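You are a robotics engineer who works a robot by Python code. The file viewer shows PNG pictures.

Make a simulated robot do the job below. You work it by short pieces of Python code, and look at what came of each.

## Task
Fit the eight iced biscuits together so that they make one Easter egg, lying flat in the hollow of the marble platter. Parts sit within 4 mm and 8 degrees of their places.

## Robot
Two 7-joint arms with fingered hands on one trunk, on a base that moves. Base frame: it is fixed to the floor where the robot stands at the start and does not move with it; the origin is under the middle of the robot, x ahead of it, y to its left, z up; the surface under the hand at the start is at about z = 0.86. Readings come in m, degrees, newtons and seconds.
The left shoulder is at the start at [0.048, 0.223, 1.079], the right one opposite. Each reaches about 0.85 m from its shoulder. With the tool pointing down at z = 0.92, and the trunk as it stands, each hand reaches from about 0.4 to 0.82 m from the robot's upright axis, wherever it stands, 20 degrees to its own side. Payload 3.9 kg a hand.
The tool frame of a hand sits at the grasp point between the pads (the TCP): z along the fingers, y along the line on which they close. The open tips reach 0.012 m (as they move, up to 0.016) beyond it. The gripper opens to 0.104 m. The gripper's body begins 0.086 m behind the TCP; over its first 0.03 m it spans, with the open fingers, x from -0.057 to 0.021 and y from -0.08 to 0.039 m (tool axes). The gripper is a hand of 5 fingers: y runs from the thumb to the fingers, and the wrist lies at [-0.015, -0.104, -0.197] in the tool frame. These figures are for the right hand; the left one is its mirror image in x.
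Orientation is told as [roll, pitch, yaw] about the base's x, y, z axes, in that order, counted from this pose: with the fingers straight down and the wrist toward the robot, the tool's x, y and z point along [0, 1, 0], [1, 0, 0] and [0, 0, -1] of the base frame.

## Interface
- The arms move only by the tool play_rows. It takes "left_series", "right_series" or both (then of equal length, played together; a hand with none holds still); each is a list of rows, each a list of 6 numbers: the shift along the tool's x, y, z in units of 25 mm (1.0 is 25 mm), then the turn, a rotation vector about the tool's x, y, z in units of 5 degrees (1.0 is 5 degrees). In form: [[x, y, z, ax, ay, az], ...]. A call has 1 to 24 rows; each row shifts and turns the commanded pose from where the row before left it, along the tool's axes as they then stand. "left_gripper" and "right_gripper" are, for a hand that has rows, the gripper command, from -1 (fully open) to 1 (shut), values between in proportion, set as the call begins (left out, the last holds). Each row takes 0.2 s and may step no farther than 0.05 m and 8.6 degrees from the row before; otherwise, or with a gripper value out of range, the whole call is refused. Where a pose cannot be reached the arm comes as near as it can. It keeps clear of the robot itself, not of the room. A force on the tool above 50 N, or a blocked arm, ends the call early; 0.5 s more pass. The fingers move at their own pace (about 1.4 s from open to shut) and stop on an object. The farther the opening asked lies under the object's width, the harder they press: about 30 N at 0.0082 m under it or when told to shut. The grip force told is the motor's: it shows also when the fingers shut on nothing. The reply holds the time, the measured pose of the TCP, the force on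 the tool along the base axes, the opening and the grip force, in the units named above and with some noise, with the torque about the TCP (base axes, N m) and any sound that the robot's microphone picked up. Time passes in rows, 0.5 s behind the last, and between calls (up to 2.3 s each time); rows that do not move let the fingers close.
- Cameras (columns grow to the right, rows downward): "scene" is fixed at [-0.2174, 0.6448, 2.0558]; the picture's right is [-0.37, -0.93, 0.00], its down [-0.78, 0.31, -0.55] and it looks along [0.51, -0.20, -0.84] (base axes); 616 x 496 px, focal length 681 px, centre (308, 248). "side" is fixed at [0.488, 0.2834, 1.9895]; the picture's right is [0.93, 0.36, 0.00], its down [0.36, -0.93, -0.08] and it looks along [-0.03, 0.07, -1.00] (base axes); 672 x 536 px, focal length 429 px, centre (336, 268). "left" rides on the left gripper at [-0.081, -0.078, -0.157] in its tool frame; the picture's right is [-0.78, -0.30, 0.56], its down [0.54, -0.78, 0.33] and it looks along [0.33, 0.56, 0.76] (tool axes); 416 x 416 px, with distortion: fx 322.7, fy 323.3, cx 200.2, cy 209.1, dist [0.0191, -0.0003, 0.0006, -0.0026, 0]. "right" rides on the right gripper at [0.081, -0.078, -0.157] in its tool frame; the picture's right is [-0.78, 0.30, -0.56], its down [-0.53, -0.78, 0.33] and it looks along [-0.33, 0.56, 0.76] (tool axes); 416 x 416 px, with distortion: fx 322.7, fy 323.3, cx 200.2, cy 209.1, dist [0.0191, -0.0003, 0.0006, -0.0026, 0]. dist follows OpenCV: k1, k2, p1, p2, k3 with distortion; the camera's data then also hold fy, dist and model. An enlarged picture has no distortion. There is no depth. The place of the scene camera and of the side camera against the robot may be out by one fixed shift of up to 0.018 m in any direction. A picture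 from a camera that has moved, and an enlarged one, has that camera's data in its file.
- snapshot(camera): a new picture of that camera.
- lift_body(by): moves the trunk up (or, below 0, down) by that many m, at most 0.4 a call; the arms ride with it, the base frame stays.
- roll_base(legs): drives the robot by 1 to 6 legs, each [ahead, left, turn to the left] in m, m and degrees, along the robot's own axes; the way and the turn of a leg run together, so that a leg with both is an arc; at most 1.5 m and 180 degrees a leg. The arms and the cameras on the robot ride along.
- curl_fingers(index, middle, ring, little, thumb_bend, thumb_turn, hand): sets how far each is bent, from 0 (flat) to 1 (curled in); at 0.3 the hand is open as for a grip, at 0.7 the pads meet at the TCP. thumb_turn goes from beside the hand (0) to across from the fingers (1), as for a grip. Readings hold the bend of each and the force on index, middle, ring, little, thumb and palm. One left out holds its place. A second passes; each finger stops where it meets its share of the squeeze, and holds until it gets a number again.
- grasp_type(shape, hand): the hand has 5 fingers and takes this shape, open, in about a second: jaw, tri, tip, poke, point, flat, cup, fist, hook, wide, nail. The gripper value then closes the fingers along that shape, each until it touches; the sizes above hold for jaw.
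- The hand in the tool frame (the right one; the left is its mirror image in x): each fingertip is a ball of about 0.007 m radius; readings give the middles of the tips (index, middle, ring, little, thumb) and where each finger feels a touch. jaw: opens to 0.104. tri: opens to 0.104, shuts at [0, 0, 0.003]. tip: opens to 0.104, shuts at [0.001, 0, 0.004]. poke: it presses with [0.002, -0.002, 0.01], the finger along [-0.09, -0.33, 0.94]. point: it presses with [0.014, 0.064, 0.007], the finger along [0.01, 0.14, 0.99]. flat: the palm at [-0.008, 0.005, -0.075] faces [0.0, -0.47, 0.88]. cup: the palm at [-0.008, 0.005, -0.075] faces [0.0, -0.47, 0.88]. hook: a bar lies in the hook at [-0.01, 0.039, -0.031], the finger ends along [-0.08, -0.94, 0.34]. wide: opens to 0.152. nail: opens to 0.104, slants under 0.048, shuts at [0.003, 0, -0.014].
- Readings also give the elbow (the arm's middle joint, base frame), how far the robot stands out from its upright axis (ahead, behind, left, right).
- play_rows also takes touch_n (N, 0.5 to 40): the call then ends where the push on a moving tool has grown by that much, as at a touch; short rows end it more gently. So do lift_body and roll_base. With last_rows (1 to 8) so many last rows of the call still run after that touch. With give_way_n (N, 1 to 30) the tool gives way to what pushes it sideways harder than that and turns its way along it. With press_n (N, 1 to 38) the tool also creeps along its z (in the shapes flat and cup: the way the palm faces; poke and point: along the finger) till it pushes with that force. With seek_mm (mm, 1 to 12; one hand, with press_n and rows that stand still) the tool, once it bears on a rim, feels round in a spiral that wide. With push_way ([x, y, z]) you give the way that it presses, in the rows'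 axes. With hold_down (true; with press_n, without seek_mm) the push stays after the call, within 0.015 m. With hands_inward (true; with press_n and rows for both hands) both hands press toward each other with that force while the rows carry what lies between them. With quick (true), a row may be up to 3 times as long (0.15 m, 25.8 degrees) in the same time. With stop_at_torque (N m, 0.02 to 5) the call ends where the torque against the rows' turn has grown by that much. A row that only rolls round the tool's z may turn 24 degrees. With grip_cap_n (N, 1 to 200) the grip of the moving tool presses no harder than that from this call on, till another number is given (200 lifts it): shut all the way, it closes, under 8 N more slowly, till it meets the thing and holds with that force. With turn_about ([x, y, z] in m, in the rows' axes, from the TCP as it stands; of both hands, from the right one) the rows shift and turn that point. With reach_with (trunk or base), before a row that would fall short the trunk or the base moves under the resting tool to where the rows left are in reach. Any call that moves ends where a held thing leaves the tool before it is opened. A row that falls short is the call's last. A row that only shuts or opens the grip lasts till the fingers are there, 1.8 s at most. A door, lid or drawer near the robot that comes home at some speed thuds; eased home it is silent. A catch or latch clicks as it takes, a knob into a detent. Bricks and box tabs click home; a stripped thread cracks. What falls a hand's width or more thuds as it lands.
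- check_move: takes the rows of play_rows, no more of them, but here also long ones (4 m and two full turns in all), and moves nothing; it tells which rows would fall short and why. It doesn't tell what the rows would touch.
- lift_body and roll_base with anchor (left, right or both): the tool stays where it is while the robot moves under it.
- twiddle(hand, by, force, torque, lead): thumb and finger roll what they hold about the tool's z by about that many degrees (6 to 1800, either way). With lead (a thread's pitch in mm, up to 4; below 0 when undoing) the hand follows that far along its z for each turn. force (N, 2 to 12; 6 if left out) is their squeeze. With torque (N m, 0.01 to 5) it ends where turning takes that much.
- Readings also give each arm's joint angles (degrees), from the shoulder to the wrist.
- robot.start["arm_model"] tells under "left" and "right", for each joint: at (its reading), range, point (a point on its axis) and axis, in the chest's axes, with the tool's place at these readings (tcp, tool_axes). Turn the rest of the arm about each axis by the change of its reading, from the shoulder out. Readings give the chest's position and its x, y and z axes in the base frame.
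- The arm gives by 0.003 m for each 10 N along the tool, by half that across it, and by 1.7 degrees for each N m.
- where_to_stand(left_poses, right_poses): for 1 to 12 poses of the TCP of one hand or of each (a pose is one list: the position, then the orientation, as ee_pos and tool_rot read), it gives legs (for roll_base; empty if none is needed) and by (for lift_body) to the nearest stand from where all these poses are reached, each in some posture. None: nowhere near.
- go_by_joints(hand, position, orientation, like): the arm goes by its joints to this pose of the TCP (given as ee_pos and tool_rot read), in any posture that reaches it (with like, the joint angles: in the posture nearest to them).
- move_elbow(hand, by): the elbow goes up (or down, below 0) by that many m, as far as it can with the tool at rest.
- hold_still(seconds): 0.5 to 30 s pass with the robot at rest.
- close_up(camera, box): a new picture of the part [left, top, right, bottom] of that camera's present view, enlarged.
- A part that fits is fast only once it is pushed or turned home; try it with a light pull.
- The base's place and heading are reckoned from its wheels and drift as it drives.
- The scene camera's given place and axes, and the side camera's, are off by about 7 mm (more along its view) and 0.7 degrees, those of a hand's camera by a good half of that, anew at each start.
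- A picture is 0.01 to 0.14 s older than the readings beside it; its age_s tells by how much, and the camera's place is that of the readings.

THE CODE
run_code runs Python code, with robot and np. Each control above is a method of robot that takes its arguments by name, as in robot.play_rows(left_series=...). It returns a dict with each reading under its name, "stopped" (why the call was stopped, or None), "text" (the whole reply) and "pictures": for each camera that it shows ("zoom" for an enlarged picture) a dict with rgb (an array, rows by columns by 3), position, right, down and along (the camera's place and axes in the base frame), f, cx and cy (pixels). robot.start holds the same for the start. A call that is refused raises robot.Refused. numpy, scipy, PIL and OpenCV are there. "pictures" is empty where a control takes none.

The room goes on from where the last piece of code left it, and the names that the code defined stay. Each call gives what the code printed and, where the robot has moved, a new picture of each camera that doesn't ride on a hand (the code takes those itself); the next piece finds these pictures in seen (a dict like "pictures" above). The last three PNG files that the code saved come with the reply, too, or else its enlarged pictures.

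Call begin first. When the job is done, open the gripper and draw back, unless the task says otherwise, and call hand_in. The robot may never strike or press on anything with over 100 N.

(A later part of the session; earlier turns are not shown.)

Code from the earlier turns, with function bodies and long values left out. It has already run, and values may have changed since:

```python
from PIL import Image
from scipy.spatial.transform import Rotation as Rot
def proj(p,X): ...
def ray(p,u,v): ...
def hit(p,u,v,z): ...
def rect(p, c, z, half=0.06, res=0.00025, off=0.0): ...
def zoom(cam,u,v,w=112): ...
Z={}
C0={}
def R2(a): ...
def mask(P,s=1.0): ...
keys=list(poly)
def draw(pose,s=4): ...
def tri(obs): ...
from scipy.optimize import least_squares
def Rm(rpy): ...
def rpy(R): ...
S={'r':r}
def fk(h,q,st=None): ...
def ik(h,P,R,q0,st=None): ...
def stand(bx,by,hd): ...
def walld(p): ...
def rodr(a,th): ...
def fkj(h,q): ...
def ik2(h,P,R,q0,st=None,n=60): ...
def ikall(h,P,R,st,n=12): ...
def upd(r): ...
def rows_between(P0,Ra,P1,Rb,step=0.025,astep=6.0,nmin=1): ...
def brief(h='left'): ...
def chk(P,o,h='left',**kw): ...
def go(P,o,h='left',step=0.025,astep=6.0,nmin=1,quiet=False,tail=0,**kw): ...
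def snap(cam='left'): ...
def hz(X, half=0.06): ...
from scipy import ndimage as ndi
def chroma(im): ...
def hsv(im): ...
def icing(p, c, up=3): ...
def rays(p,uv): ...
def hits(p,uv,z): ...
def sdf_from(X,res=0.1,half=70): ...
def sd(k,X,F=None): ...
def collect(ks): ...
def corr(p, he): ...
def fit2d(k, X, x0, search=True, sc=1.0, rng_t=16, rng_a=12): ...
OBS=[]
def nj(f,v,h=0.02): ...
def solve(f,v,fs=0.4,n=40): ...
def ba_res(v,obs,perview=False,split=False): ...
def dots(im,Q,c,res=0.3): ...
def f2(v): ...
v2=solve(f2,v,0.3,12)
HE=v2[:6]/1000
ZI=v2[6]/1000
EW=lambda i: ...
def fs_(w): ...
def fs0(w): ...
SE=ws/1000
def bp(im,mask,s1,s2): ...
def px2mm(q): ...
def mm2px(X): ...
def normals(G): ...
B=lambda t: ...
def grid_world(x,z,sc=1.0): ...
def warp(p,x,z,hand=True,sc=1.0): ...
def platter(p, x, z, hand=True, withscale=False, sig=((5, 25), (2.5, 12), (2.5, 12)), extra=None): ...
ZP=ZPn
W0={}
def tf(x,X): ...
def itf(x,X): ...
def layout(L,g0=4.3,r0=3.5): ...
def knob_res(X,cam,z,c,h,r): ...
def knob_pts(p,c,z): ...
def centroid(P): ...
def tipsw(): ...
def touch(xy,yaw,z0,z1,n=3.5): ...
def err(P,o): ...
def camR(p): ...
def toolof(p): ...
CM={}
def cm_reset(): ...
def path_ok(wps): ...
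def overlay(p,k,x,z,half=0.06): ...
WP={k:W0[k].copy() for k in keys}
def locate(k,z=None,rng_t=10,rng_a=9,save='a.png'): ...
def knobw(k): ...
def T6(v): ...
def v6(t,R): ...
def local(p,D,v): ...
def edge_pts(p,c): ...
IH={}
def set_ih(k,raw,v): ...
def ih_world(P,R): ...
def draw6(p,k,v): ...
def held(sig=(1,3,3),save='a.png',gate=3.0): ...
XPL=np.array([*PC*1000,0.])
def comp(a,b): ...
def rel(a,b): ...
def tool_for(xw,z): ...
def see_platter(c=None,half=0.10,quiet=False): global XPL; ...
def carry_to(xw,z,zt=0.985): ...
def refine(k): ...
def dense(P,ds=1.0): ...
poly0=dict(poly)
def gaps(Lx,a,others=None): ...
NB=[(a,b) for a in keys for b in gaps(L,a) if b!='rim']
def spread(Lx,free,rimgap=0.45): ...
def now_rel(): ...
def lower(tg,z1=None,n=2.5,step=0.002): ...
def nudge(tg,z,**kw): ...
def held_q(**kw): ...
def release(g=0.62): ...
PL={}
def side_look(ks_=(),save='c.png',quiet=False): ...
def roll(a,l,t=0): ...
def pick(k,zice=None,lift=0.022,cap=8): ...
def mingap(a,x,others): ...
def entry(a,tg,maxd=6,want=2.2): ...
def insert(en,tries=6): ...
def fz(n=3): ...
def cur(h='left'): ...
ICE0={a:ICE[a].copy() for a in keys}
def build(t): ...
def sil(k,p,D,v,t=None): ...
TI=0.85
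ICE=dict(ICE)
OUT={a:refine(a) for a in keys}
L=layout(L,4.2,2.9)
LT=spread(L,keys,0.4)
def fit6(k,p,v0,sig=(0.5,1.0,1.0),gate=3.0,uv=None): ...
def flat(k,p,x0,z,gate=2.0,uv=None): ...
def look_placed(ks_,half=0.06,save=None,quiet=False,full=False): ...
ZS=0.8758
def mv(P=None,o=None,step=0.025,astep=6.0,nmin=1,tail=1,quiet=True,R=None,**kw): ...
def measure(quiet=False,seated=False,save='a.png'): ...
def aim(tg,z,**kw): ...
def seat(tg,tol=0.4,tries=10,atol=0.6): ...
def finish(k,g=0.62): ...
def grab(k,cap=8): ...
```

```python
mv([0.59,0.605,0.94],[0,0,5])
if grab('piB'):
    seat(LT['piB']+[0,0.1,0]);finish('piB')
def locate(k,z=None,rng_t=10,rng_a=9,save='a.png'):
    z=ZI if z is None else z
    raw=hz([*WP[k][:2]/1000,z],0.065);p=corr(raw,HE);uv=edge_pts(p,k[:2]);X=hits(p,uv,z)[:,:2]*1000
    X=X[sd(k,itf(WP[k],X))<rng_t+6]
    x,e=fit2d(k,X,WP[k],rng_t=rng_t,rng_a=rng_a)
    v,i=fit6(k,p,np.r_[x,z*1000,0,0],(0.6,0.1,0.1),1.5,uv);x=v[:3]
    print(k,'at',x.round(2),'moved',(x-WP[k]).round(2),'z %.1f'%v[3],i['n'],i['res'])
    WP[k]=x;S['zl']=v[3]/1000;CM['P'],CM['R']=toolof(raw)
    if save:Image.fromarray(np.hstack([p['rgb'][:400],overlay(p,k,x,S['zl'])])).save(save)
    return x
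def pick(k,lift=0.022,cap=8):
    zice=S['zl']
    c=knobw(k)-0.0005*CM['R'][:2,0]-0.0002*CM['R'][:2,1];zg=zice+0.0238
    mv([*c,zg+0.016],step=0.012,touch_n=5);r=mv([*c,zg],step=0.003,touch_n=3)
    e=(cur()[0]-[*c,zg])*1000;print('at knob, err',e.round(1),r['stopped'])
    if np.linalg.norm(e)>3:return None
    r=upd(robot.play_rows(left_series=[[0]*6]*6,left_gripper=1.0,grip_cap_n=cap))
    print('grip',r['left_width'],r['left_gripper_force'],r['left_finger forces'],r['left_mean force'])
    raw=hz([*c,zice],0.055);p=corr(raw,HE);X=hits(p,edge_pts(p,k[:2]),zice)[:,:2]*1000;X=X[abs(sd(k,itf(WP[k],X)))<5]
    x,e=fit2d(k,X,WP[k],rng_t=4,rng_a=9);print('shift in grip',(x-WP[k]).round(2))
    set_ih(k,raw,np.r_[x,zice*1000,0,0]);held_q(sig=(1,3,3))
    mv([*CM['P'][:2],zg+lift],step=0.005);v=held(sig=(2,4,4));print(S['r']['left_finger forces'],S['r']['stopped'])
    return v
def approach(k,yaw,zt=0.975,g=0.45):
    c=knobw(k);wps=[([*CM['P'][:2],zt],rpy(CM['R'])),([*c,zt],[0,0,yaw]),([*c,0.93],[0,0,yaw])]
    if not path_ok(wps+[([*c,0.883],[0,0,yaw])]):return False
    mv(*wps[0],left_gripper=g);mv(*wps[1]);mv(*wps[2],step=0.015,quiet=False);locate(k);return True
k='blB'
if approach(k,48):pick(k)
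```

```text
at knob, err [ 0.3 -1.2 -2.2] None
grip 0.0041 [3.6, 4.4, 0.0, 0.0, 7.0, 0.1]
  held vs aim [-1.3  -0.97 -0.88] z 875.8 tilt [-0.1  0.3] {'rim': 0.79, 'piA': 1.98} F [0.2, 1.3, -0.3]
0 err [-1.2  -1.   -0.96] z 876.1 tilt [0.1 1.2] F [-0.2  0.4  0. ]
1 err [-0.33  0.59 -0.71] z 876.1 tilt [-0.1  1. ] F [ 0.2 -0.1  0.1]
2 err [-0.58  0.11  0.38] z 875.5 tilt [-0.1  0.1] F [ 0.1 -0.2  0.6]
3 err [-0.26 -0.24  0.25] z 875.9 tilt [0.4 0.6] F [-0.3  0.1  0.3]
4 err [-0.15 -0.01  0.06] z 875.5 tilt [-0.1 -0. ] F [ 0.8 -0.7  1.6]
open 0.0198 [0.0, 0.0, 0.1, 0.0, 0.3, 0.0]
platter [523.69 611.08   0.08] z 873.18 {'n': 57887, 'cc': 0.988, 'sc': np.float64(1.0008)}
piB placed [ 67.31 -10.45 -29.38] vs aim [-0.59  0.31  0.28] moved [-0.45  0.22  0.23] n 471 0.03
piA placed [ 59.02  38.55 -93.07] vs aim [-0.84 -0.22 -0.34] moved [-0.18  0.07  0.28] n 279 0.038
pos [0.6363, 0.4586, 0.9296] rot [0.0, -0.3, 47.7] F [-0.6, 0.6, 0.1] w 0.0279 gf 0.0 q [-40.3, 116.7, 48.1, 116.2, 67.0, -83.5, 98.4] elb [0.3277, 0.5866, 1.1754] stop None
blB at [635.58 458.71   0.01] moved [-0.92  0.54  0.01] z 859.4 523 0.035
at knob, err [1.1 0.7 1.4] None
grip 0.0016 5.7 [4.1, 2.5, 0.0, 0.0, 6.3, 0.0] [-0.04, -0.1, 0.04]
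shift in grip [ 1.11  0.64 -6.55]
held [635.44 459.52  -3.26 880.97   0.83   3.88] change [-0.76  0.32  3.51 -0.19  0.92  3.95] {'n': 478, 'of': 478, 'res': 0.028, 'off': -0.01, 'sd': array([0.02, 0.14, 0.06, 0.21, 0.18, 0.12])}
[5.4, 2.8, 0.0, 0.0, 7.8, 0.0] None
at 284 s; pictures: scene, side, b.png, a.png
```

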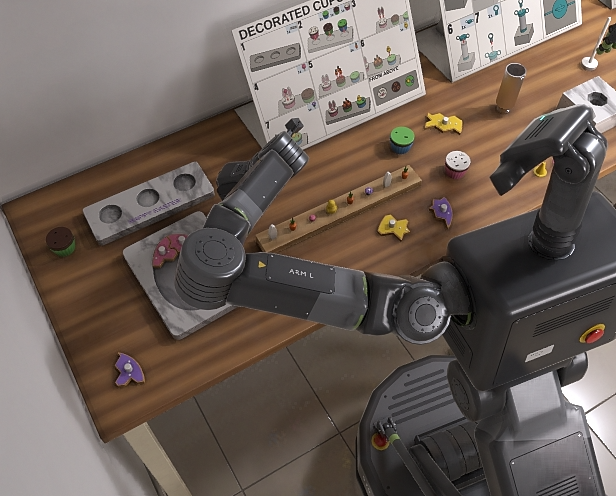

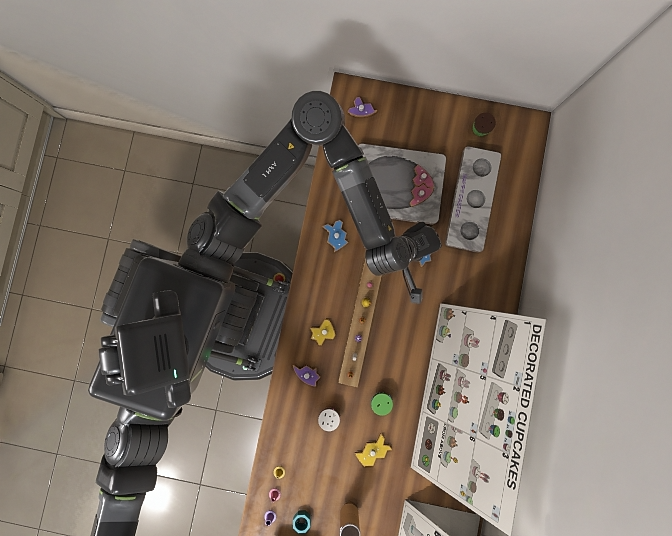

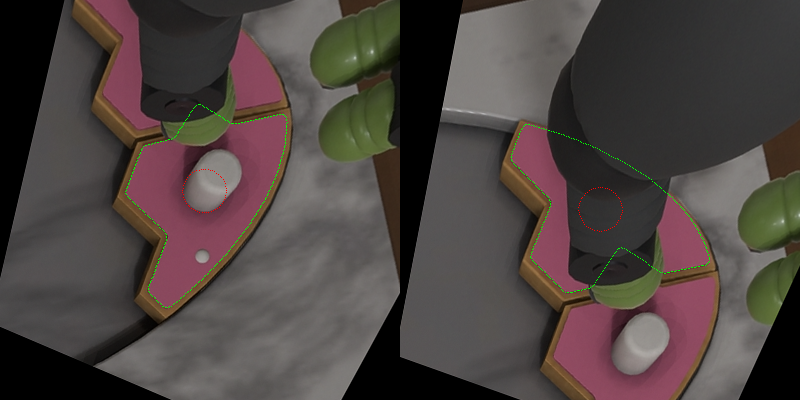

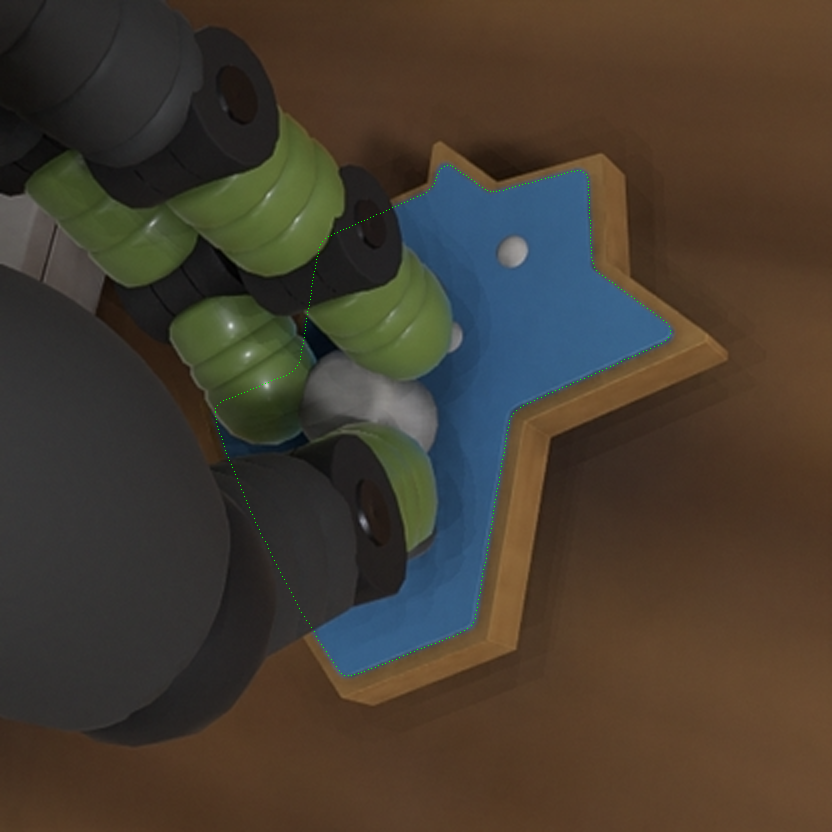

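```python
for i in range(2):
    upd(robot.hold_still(seconds=2));held(sig=(2,4,4));print(S['r']['left_finger forces'],S['r']['left_fingertips'])
```

```text
held [635.55 459.1   -3.41 880.82   0.03   4.27] change [ 0.07 -0.32 -0.14 -0.14 -0.8   0.4 ] {'n': 476, 'of': 476, 'res': 0.028, 'off': -0.01, 'sd': array([0.02, 0.14, 0.06, 0.22, 0.17, 0.12])}
[6.1, 3.8, 0.0, 0.1, 8.2, 0.0] [[-0.0106, 0.0067, 0.0054], [0.0092, 0.0068, 0.0037], [0.0251, -0.0043, -0.065], [0.0372, -0.0044, -0.0706], [-0.0002, -0.011, 0.0026]]
held [635.56 459.08  -3.4  880.88   0.11   4.33] change [-0.   -0.02  0.01  0.05  0.08  0.06] {'n': 474, 'of': 474, 'res': 0.032, 'off': -0.01, 'sd': array([0.02, 0.14, 0.06, 0.22, 0.18, 0.13])}
[6.2, 3.8, 0.1, 0.1, 8.1, 0.0] [[-0.0106, 0.0067, 0.0054], [0.0092, 0.0068, 0.0037], [0.0251, -0.0043, -0.065], [0.0372, -0.0044, -0.0706], [-0.0002, -0.011, 0.0026]]
at 288 s; pictures: scene, side, a.png
```

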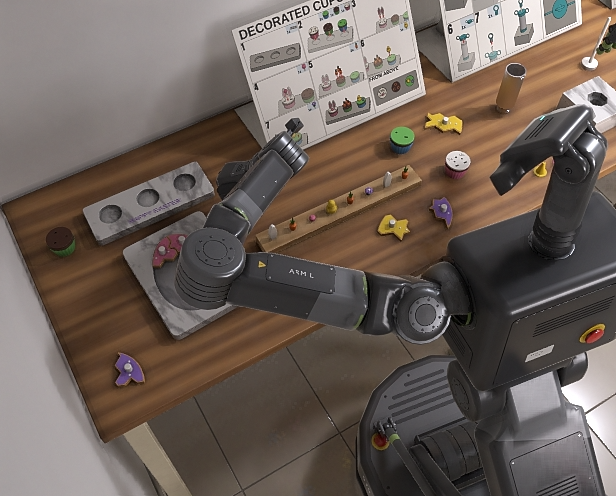

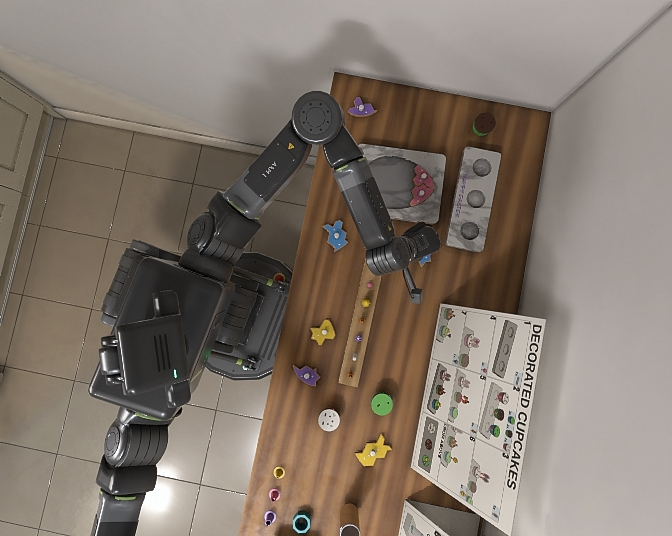

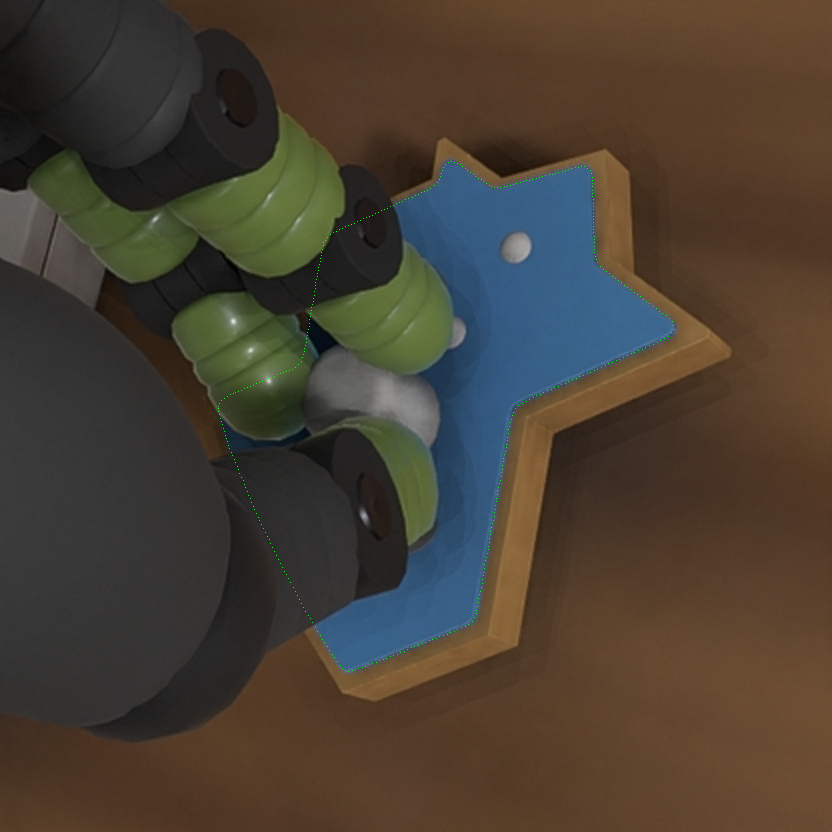

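```python
def hover(en,z=0.8885,tol=0.35,tries=5):
    for i in range(tries):
        aim(en,z,step=0.003,astep=2,touch_n=3);x,zz,v=measure(quiet=True);e=x-en
        print('hover err',e.round(2),'z %.1f'%zz,'tilt',v[4:].round(1),gaps({**PL,IH['k']:x},IH['k']))
        if np.linalg.norm(e[:2])<tol and abs(e[2])<0.5 and np.linalg.norm(v[4:])<1:return True
    return np.linalg.norm(e[:2])<0.7
def insert(en,tries=4):
    k=IH['k']
    for i in range(tries):
        r=aim(en,ZS+0.0005,step=0.0015,astep=2,touch_n=2.5,tail=1)
        x,z,v=measure(quiet=True);print('lowered','touch' if r['stopped'] else 'free','err',(x-en).round(2),'z %.1f'%z,'tilt',v[4:].round(1),gaps({**PL,k:x},k))
        if z<ZS*1000+2.0 and np.linalg.norm(v[4:])<2.2:return True
        aim(x,(z+3)/1000,step=0.003);measure(quiet=True);look_placed([a for a in PL if (k,a) in NB],quiet=True);hover(en,(z+2)/1000)
    return False
def place(k,zt=0.965,tg=None):
    tg=LT[k] if tg is None else tg
    en=entry(k,tg)
    if not carry_to(comp(XPL,en),0.903,zt=zt):return
    held(sig=(2,4,4),gate=4);measure()
    if hover(en) and insert(en):
        if seat(tg):finish(k)
place('blB')
```

```text
entry [-2.62 -1.99 -0.  ] gap 2.22 on the way [np.float32(1.65), np.float32(1.08), np.float32(0.36)]
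pos [0.5315, 0.6521, 0.9284] rot [-3.4, -3.3, -13.8] F [0.3, 1.0, 0.0] w 0.0015 gf 8.2 q [-21.1, 70.7, 56.5, 92.6, 93.5, -81.1, -24.5] elb [0.165, 0.6157, 0.9888] stop None
held [532.14 650.01 -65.45 902.66  -0.92   0.04] change [-0.29  0.04 -0.31  0.32 -0.7   0.16] {'n': 470, 'of': 470, 'res': 0.03, 'off': -0.03, 'sd': array([0.13, 0.05, 0.07, 0.22, 0.16, 0.16])}
  held vs aim [-3.21 -2.29 -0.06] z 902.9 tilt [-0.9  0. ] {'rim': 2.69, 'piA': 2.66} F [0.3, 1.0, 0.0]
hover err [-0.1  -0.33 -0.05] z 888.2 tilt [-0.1  0.2] {'rim': 2.73, 'piA': 2.19}
lowered free err [-0.3   0.45 -0.03] z 875.8 tilt [0.1 0. ] {'rim': 1.95, 'piA': 2.66}
0 err [-2.86 -1.45 -0.05] z 875.8 tilt [ 0.1 -0. ] F [-0.1  0.  -0.3]
1 err [-1.14 -0.88 -0.01] z 875.8 tilt [0.1 0. ] F [-0.2  0.8  1.8]
2 err [-0.2   0.25 -0.17] z 875.7 tilt [-0.   0.1] F [-0.1  0.2 -0.1]
3 err [-0.63 -0.02 -0.19] z 875.7 tilt [0.  0.1] F [-0.5 -0.4  1.9]
4 err [-0.6  -0.02 -0.21] z 875.8 tilt [-0.   0.1] F [-0.7  0.4  2. ]
5 err [ 0.53 -0.22  0.16] z 875.8 tilt [ 0.1 -0.1] F [-0.7  0.2  2. ]
6 err [ 0.31  0.22 -0.26] z 875.7 tilt [-0.  0.] F [-0.2 -0.   0.2]
7 err [ 0.38  0.08 -0.68] z 875.7 tilt [-0.1  0.1] F [ 0.1 -0.4  0.8]
8 err [-0.11 -0.28 -0.87] z 875.7 tilt [-0.1  0.1] F [0.4 0.1 1.4]
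9 err [-0.22  0.28 -0.27] z 875.8 tilt [ 0.1 -0. ] F [ 0.3 -0.3  2. ]
open 0.0193 [0.0, 0.1, 0.0, 0.0, 0.1, 0.0]
platter [522.45 612.09   0.03] z 872.4 {'n': 53838, 'cc': 0.994, 'sc': np.float64(0.9973)}
piB placed [ 67.35 -10.57 -29.36] vs aim [-0.55  0.18  0.3 ] moved [ 0.04 -0.12  0.02] n 440 0.058
piA placed [ 59.44  38.42 -92.6 ] vs aim [-0.42 -0.35  0.14] moved [ 0.42 -0.14  0.47] n 418 0.059
blB placed [ 11.08  42.34 -65.36] vs aim [-0.34  0.37  0.05] moved [-0.12  0.09  0.33] n 559 0.049
at 316 s; pictures: scene, side, a.png, b.png
```

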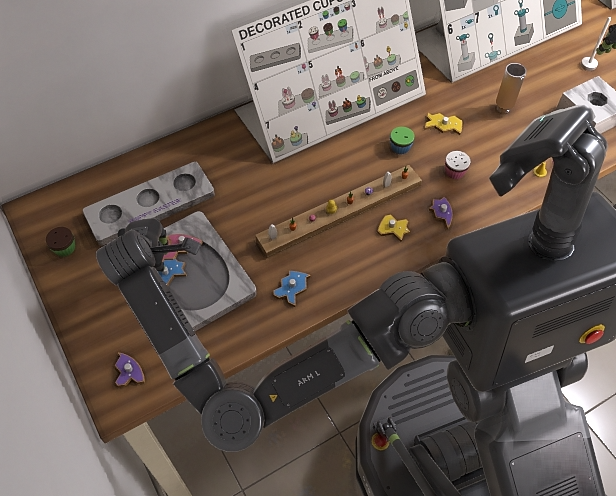

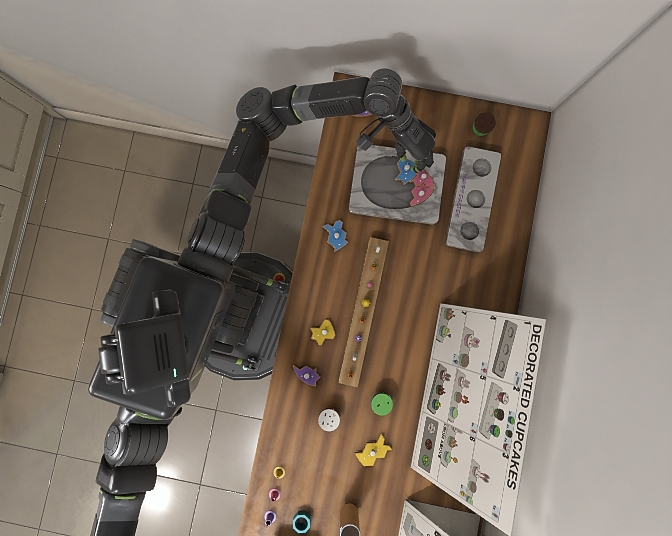

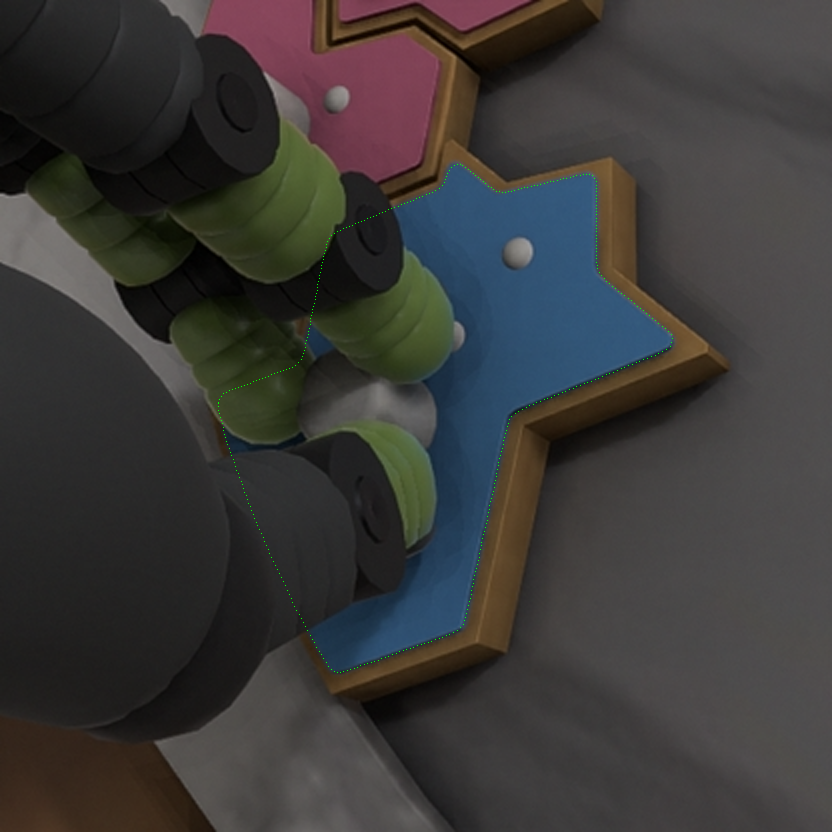

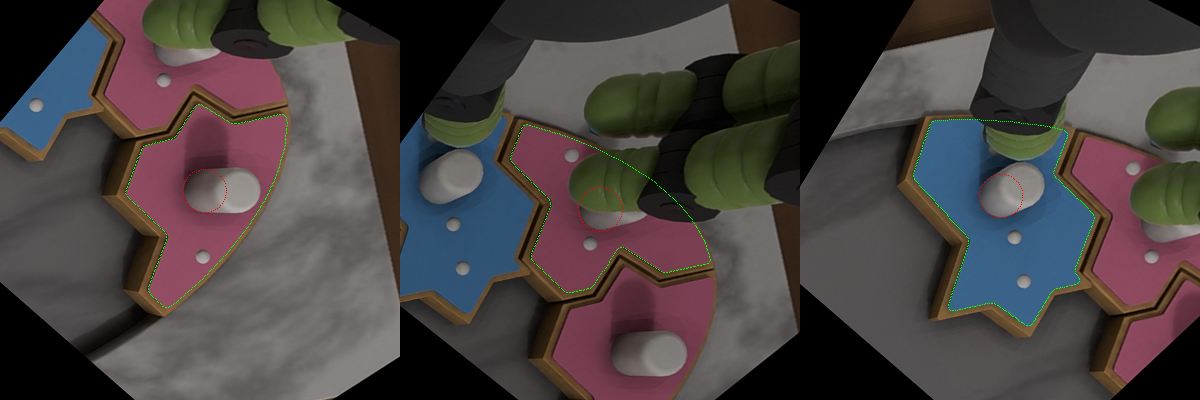

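```python
mv([0.56,0.58,1.0],[0,0,0],left_gripper=0.45)
r=upd(robot.move_elbow(hand='left',by=0.08));brief()
roll(-0.12,0)
k='blA'
if approach(k,18):pick(k)
```

```text
pos [0.5584, 0.5804, 0.9975] rot [0.0, 0.1, -0.2] F [-0.5, 0.0, -2.0] w 0.0274 gf 0.0 q [-47.1, 82.9, 80.6, 107.2, 87.0, -79.4, 10.2] elb [0.1857, 0.6287, 1.0614] stop None
base [0.0291, 0.0762, 0.2] None
pos [0.4338, 0.5827, 1.0007] rot [0.0, -0.3, 0.1] F [0.4, 0.3, -0.1] w 0.0274 gf 0.0 q [-46.8, 82.9, 80.8, 107.2, 87.0, -79.6, 10.2] elb [0.0614, 0.6285, 1.0635] stop None
pos [0.4266, 0.4299, 0.9307] rot [0.0, -0.2, 17.7] F [0.0, 0.5, -0.7] w 0.0274 gf 0.0 q [-49.4, 93.4, 68.0, 136.2, 64.9, -81.6, 67.9] elb [0.113, 0.6281, 1.09] stop None
blA at [421.35 429.62   0.16] moved [-0.9  -0.92  0.16] z 860.5 598 0.033
at knob, err [-1.   0.7  0.2] None
grip 0.0022 5.2 [4.6, 2.4, 0.1, 0.0, 6.1, 0.0] [0.12, 0.06, 0.21]
shift in grip [ 0.51  0.45 -2.92]
held [421.25 428.51  -1.75 882.52   1.26   1.65] change [-0.35  0.33  1.02  0.08  1.34  1.2 ] {'n': 526, 'of': 526, 'res': 0.034, 'off': -0.01, 'sd': array([0.06, 0.1 , 0.07, 0.18, 0.16, 0.13])}
[5.1, 2.8, 0.0, 0.1, 6.1, 0.0] None
at 332 s; pictures: scene, side, a.png
```

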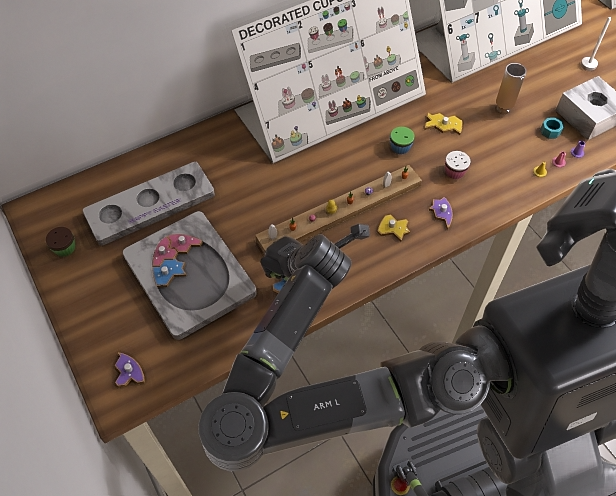

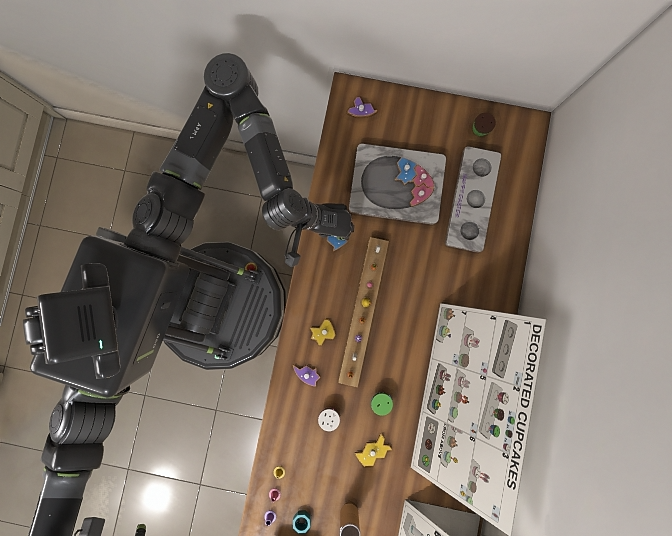

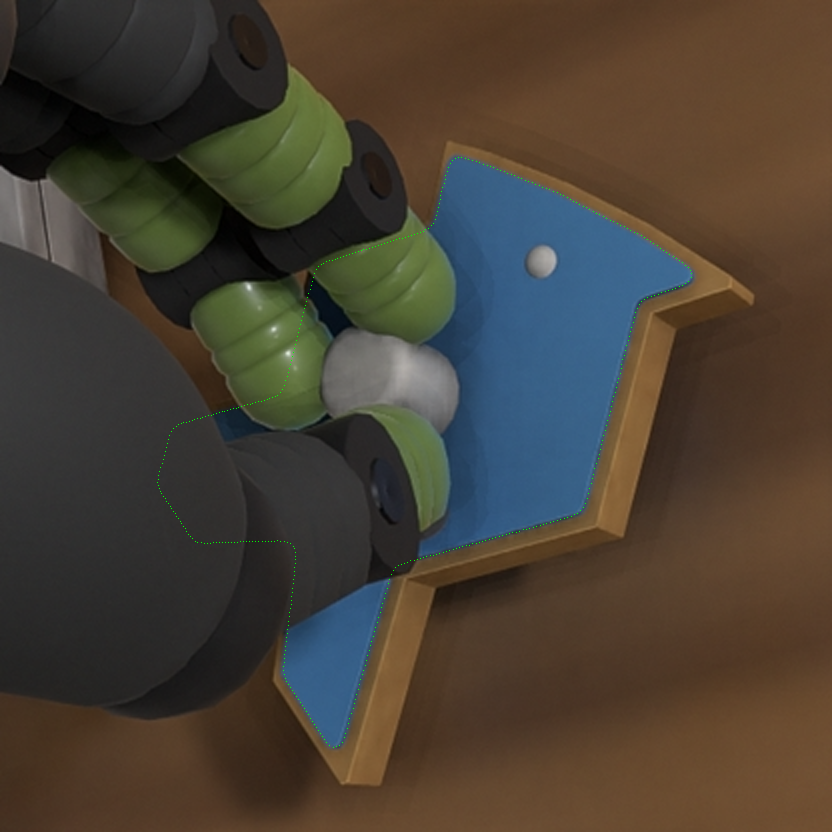

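```python
upd(robot.hold_still(seconds=1.5));held(sig=(2,4,4))
place('blA')
```

```text
held [421.35 428.82  -1.75 882.63   1.2    1.62] change [-0.   -0.   -0.02  0.   -0.05 -0.02] {'n': 522, 'of': 522, 'res': 0.031, 'off': -0.0, 'sd': array([0.06, 0.1 , 0.07, 0.18, 0.16, 0.13])}
entry [-1.12  0.23 -0.37] gap 1.48 on the way [np.float32(1.19), np.float32(0.9), np.float32(0.6)]
pos [0.5468, 0.5869, 0.9272] rot [-1.8, -1.2, -7.6] F [0.8, 0.7, 0.3] w 0.0033 gf 8.0 q [-48.6, 99.1, 59.0, 86.5, 99.3, -54.8, -4.3] elb [0.1405, 0.625, 1.1071] stop None
held [546.87 587.41 -28.59 904.1   -0.05   2.05] change [-0.11 -0.35 -0.99  0.52  0.01  1.99] {'n': 473, 'of': 684, 'res': 0.031, 'off': -0.0, 'sd': array([0.1 , 0.06, 0.07, 0.19, 0.15, 0.15])}
  held vs aim [-3.43 -0.54 -1.36] z 903.6 tilt [-0.   2.1] {'rim': 1.96, 'piB': 2.71, 'piA': 3.6, 'blB': 0.28} F [0.8, 0.7, 0.3]
hover err [ 0.46  0.25 -0.22] z 887.8 tilt [-0.5 -0.8] {'rim': 1.41, 'piB': 1.0, 'piA': 1.14, 'blB': 1.5}
hover err [ 0.7  -0.42 -0.22] z 888.5 tilt [-0.1  0.2] {'rim': 0.72, 'piB': 0.55, 'piA': 1.45, 'blB': 1.93}
hover err [-0.42 -0.01  0.33] z 888.7 tilt [0.4 0.1] {'rim': 1.64, 'piB': 1.77, 'piA': 2.05, 'blB': 1.03}
hover err [-0.56 -0.73 -0.22] z 888.4 tilt [-0.1  0.2] {'rim': 1.12, 'piB': 1.59, 'piA': 2.55, 'blB': 1.5}
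hover err [0.23 0.45 0.1 ] z 888.3 tilt [-0.1 -0.2] {'rim': 1.74, 'piB': 1.01, 'piA': 1.23, 'blB': 1.39}
lowered free err [ 0.13  0.02 -2.5 ] z 876.0 tilt [-0.3  0.3] {'rim': 1.03, 'piB': -0.27, 'piA': 0.96, 'blB': 0.65}
0 err [-1.06  0.49 -3.01] z 875.9 tilt [-0.3  0.4] F [0.  0.1 0.7]
1 err [-0.48  0.22 -0.44] z 876.1 tilt [-0.3  0.4] F [0.2 0.  0.2]
2 err [-0.36 -0.23  0.17] z 875.8 tilt [-0.2  0.2] F [-0.3  0.4  1.7]
3 err [-0.38 -0.28  0.16] z 875.9 tilt [-0.2  0.2] F [0.1 1.  2. ]
4 err [0.44 0.52 0.27] z 876.1 tilt [-0.1  0.3] F [-0.7 -0.6  2. ]
5 err [ 0.4   0.13 -0.05] z 875.9 tilt [-0.2  0.2] F [0.5 0.4 1.8]
6 err [ 0.09 -0.16  0.51] z 876.0 tilt [-0.1  0.2] F [0.2 0.1 0.2]
7 err [-0.43  0.18  1.15] z 875.9 tilt [-0.1  0.2] F [0.3 0.1 1.6]
8 err [-0.72 -0.27  0.72] z 875.9 tilt [-0.1  0.2] F [ 0.1 -0.6  2.2]
9 err [-0.77 -0.09  0.66] z 876.0 tilt [-0.2  0.2] F [-0.3 -1.   2.2]
10 err [1.17 0.51 0.29] z 875.9 tilt [-0.1  0.2] F [-0.5 -0.1  0.6]
at 361 s; pictures: scene, side, a.png
```

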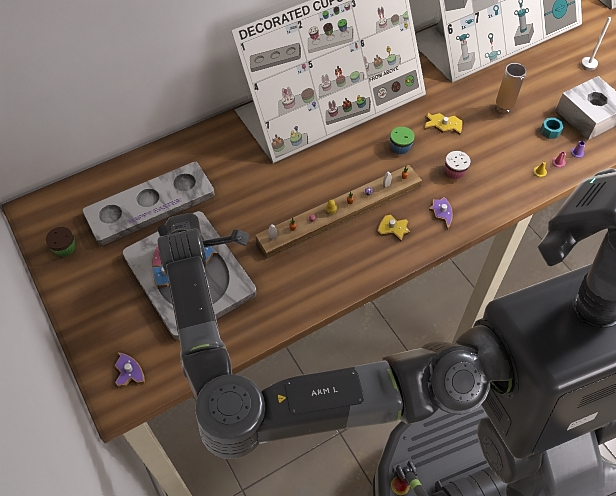

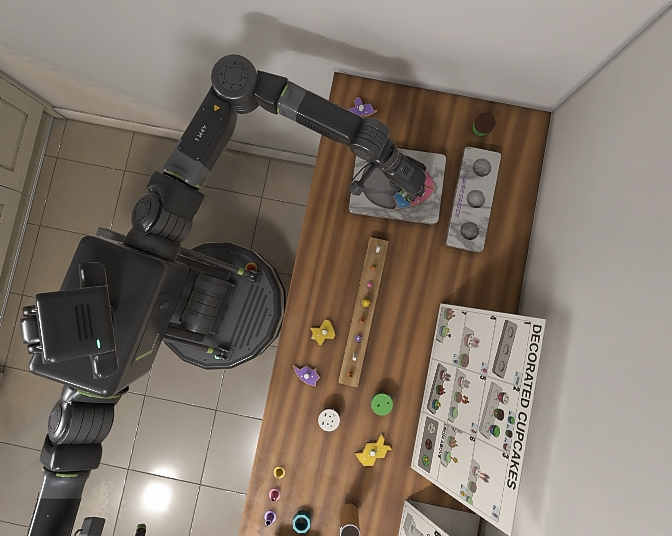

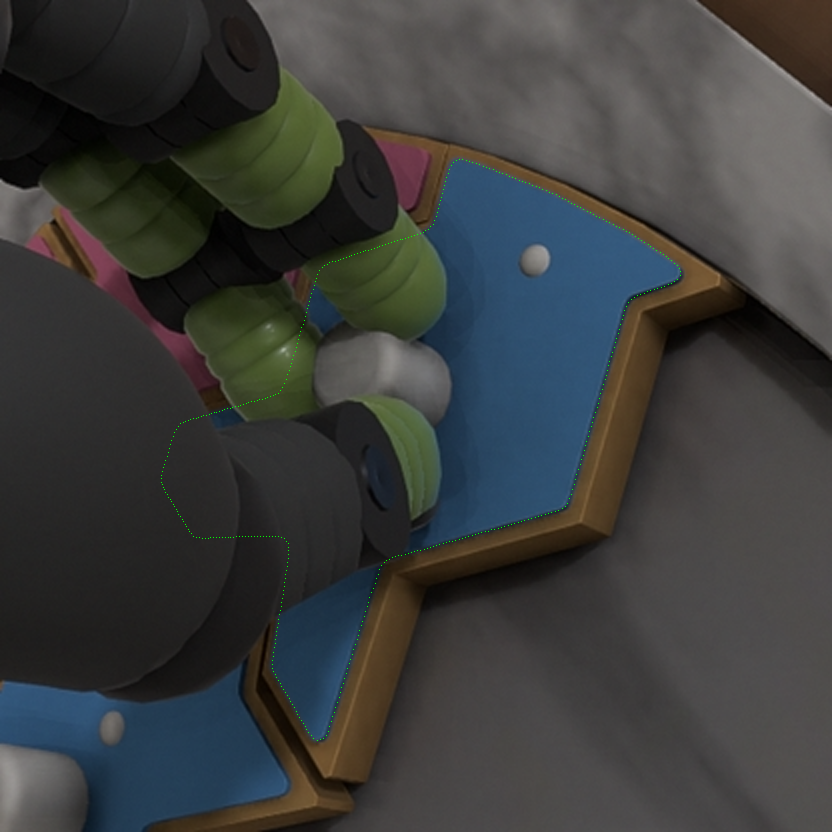

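```python
seat(LT[k]+[0.4,0,0],tol=0.6,tries=5);finish(k)
mv([0.47,0.45,1.0],[0,0,-10],left_gripper=0.45)
o_=side_look(list(PL))
```

```text
0 err [0.75 0.53 0.3 ] z 876.0 tilt [-0.1  0.3] F [-0.  -0.6  1.7]
1 err [0.76 0.57 0.3 ] z 875.8 tilt [-0.2  0.2] F [-0.4 -1.3  2.3]
2 err [-1.02  0.22 -2.42] z 876.0 tilt [-0.2  0.3] F [-0.   0.2  0.6]
3 err [-0.    0.14 -0.8 ] z 876.1 tilt [-0.1  0.3] F [-1.4  2.2  1.8]
4 err [ 0.07  0.12 -0.64] z 876.2 tilt [-0.   0.4] F [-1.5  1.9  0.7]
5 err [-0.19 -0.22 -0.06] z 875.8 tilt [-0.1  0.2] F [-0.8  1.6  1.8]
open 0.02 [0.1, 0.0, 0.0, 0.0, 0.1, 0.0]
platter [524.86 612.75   0.11] z 872.85 {'n': 61599, 'cc': 0.98, 'sc': np.float64(0.9993)}
piB placed [ 68.25 -10.56 -29.69] vs aim [ 0.34  0.19 -0.03] moved [ 0.89  0.01 -0.33] n 354 0.039
piA placed [ 59.72  38.94 -92.25] vs aim [-0.13  0.17  0.48] moved [0.29 0.52 0.35] n 120 0.027
blB placed [ 11.34  42.35 -65.25] vs aim [-0.08  0.38  0.16] moved [0.27 0.   0.11] n 284 0.028
blA placed [ 26.43 -24.17 -27.23] vs aim [-0.1  -0.39  0.1 ] moved [-0.31 -0.17  0.16] n 578 0.046
platter by side [ 0.05  0.   -0.  ] {'n': 164695, 'cc': 0.778, 'sc': 1.0}
piB side [ 68.23 -10.56 -29.74] vs aim [ 0.33  0.2  -0.08] vs hand [-0.02  0.01 -0.05] n 354 [0.09 0.15]
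piA side [ 59.78  38.96 -92.32] vs aim [-0.08  0.19  0.42] vs hand [ 0.05  0.02 -0.06] n 355 [0.13 0.23]
blB side [ 11.38  42.33 -65.25] vs aim [-0.04  0.36  0.16] vs hand [ 0.04 -0.02  0.  ] n 406 [0.09 0.17]
blA side [ 26.44 -24.14 -27.17] vs aim [-0.09 -0.36  0.16] vs hand [0.01 0.03 0.06] n 490 [0.08 0.16]
at 376 s; pictures: scene, side, a.png, b.png, c.png
```

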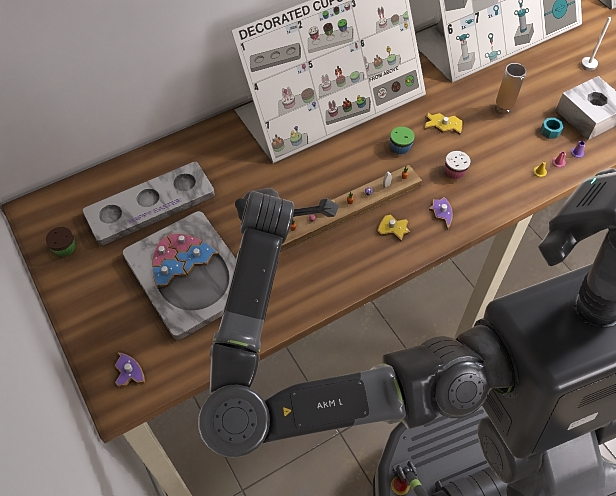

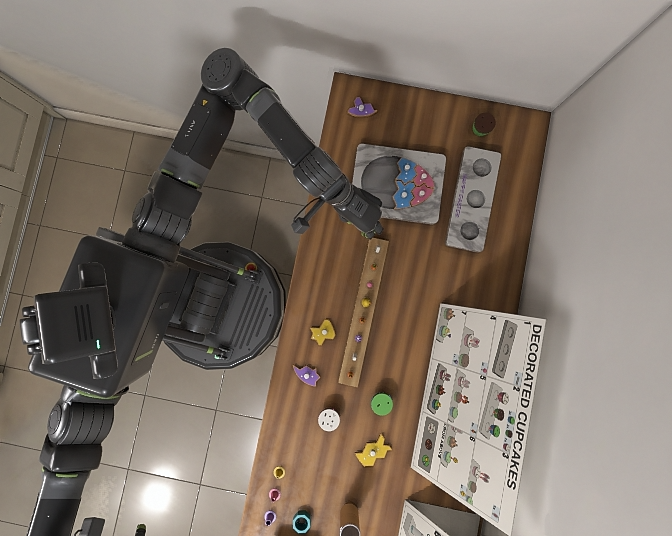

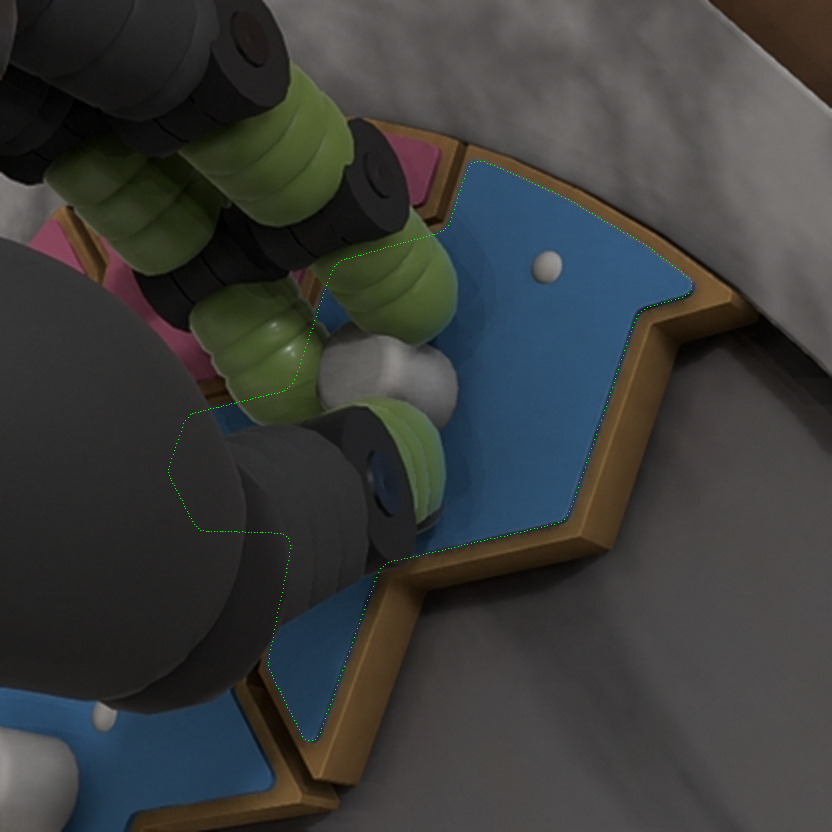

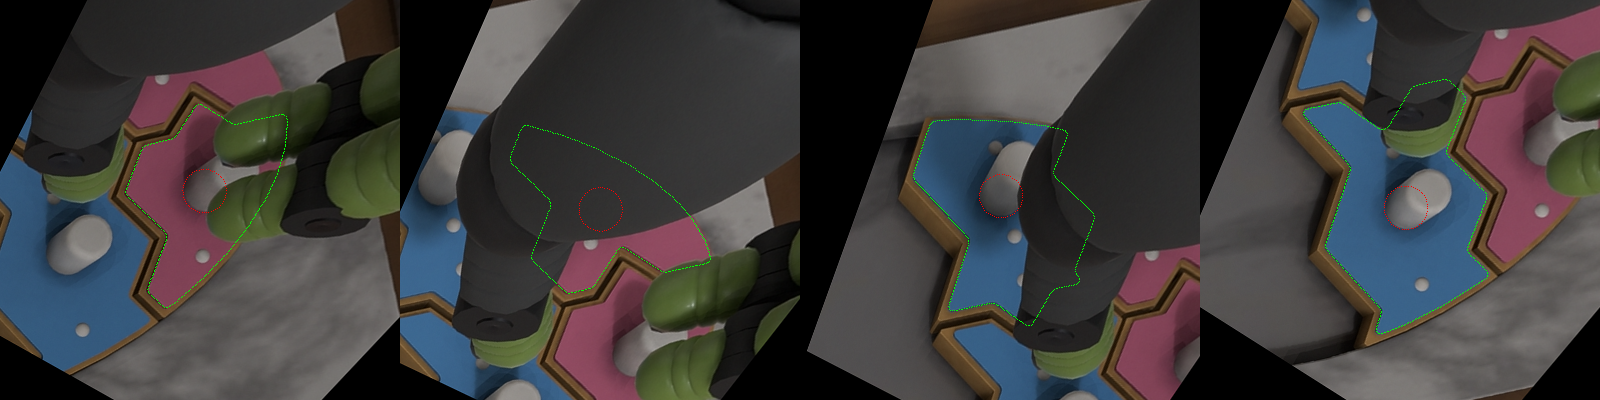

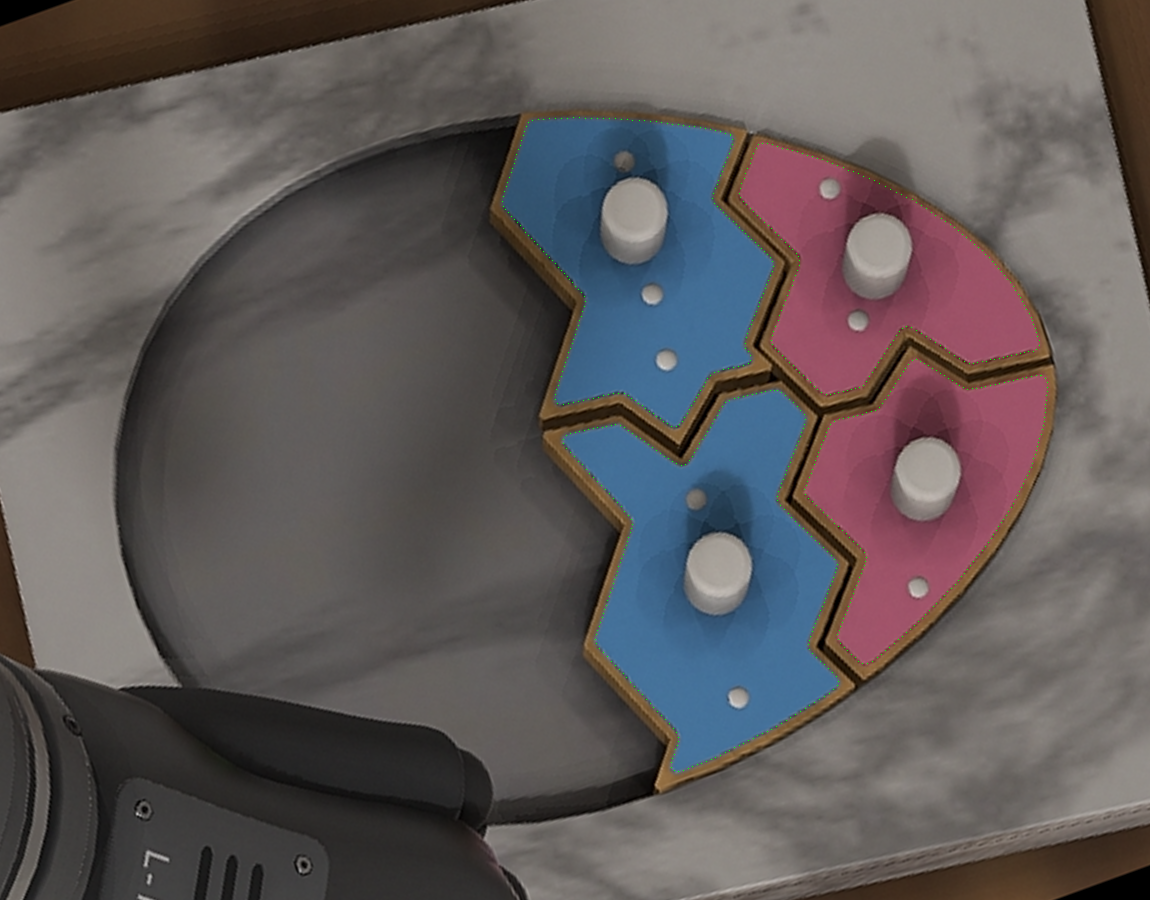

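```python
Image.fromarray(snap('right')['rgb']).resize((832,832)).save('a.png')
Image.fromarray(robot.close_up(camera='side',box=[0,300,300,536])['pictures']['zoom']['rgb']).save('b.png')
print(S['r']['stands out'],S['r']['right_elbow'],S['r']['right_ee_pos'],S['r']['robot x, y, heading'])
st=stand(0.03,-0.14,0);q=np.array(S['r']['left_joint angles'])
for nm,c,y in [('yeA',knobw('yeA'),25),('S1',(0.42,0.44),-55),('puB',knobw('puB'),5),('S4',(0.44,0.32),-50),('yeB',knobw('yeB'),20)]:
    q_,e=ik2('left',np.array([*c,0.885]),Rm([0,0,y]),q,st);print(nm,q_.round(),round(e,1),fk('left',q_,st)[2][3].round(2),len(ikall('left',np.array([*c,0.885]),Rm([0,0,y]),st,10)))
```

```text
[0.502, 0.415, 0.615, 0.608] [0.1482, -0.4592, 1.1484] [0.3538, -0.2499, 1.1614] [0.0292, 0.0762, 0.2]
yeA [-39. 125.  48. 141.  79. -82. 106.] 66.4 [0.38 0.42 1.21] 0
S1 [ -34.   55.   71.  108.  106. -102.  -59.] 0.0 [0.12 0.44 0.95] 9
puB [-63. 144.  78. 141.  77. -91. 110.] 57.2 [0.49 0.34 1.17] 0
S4 [-35.  55.  65. 132. 103. -88. -35.] 0.1 [0.12 0.44 0.94] 7
yeB [-63. 144.  70. 118.  61. -65. 108.] 90.5 [0.49 0.34 1.16] 1
at 376 s; pictures: a.png, b.png
```

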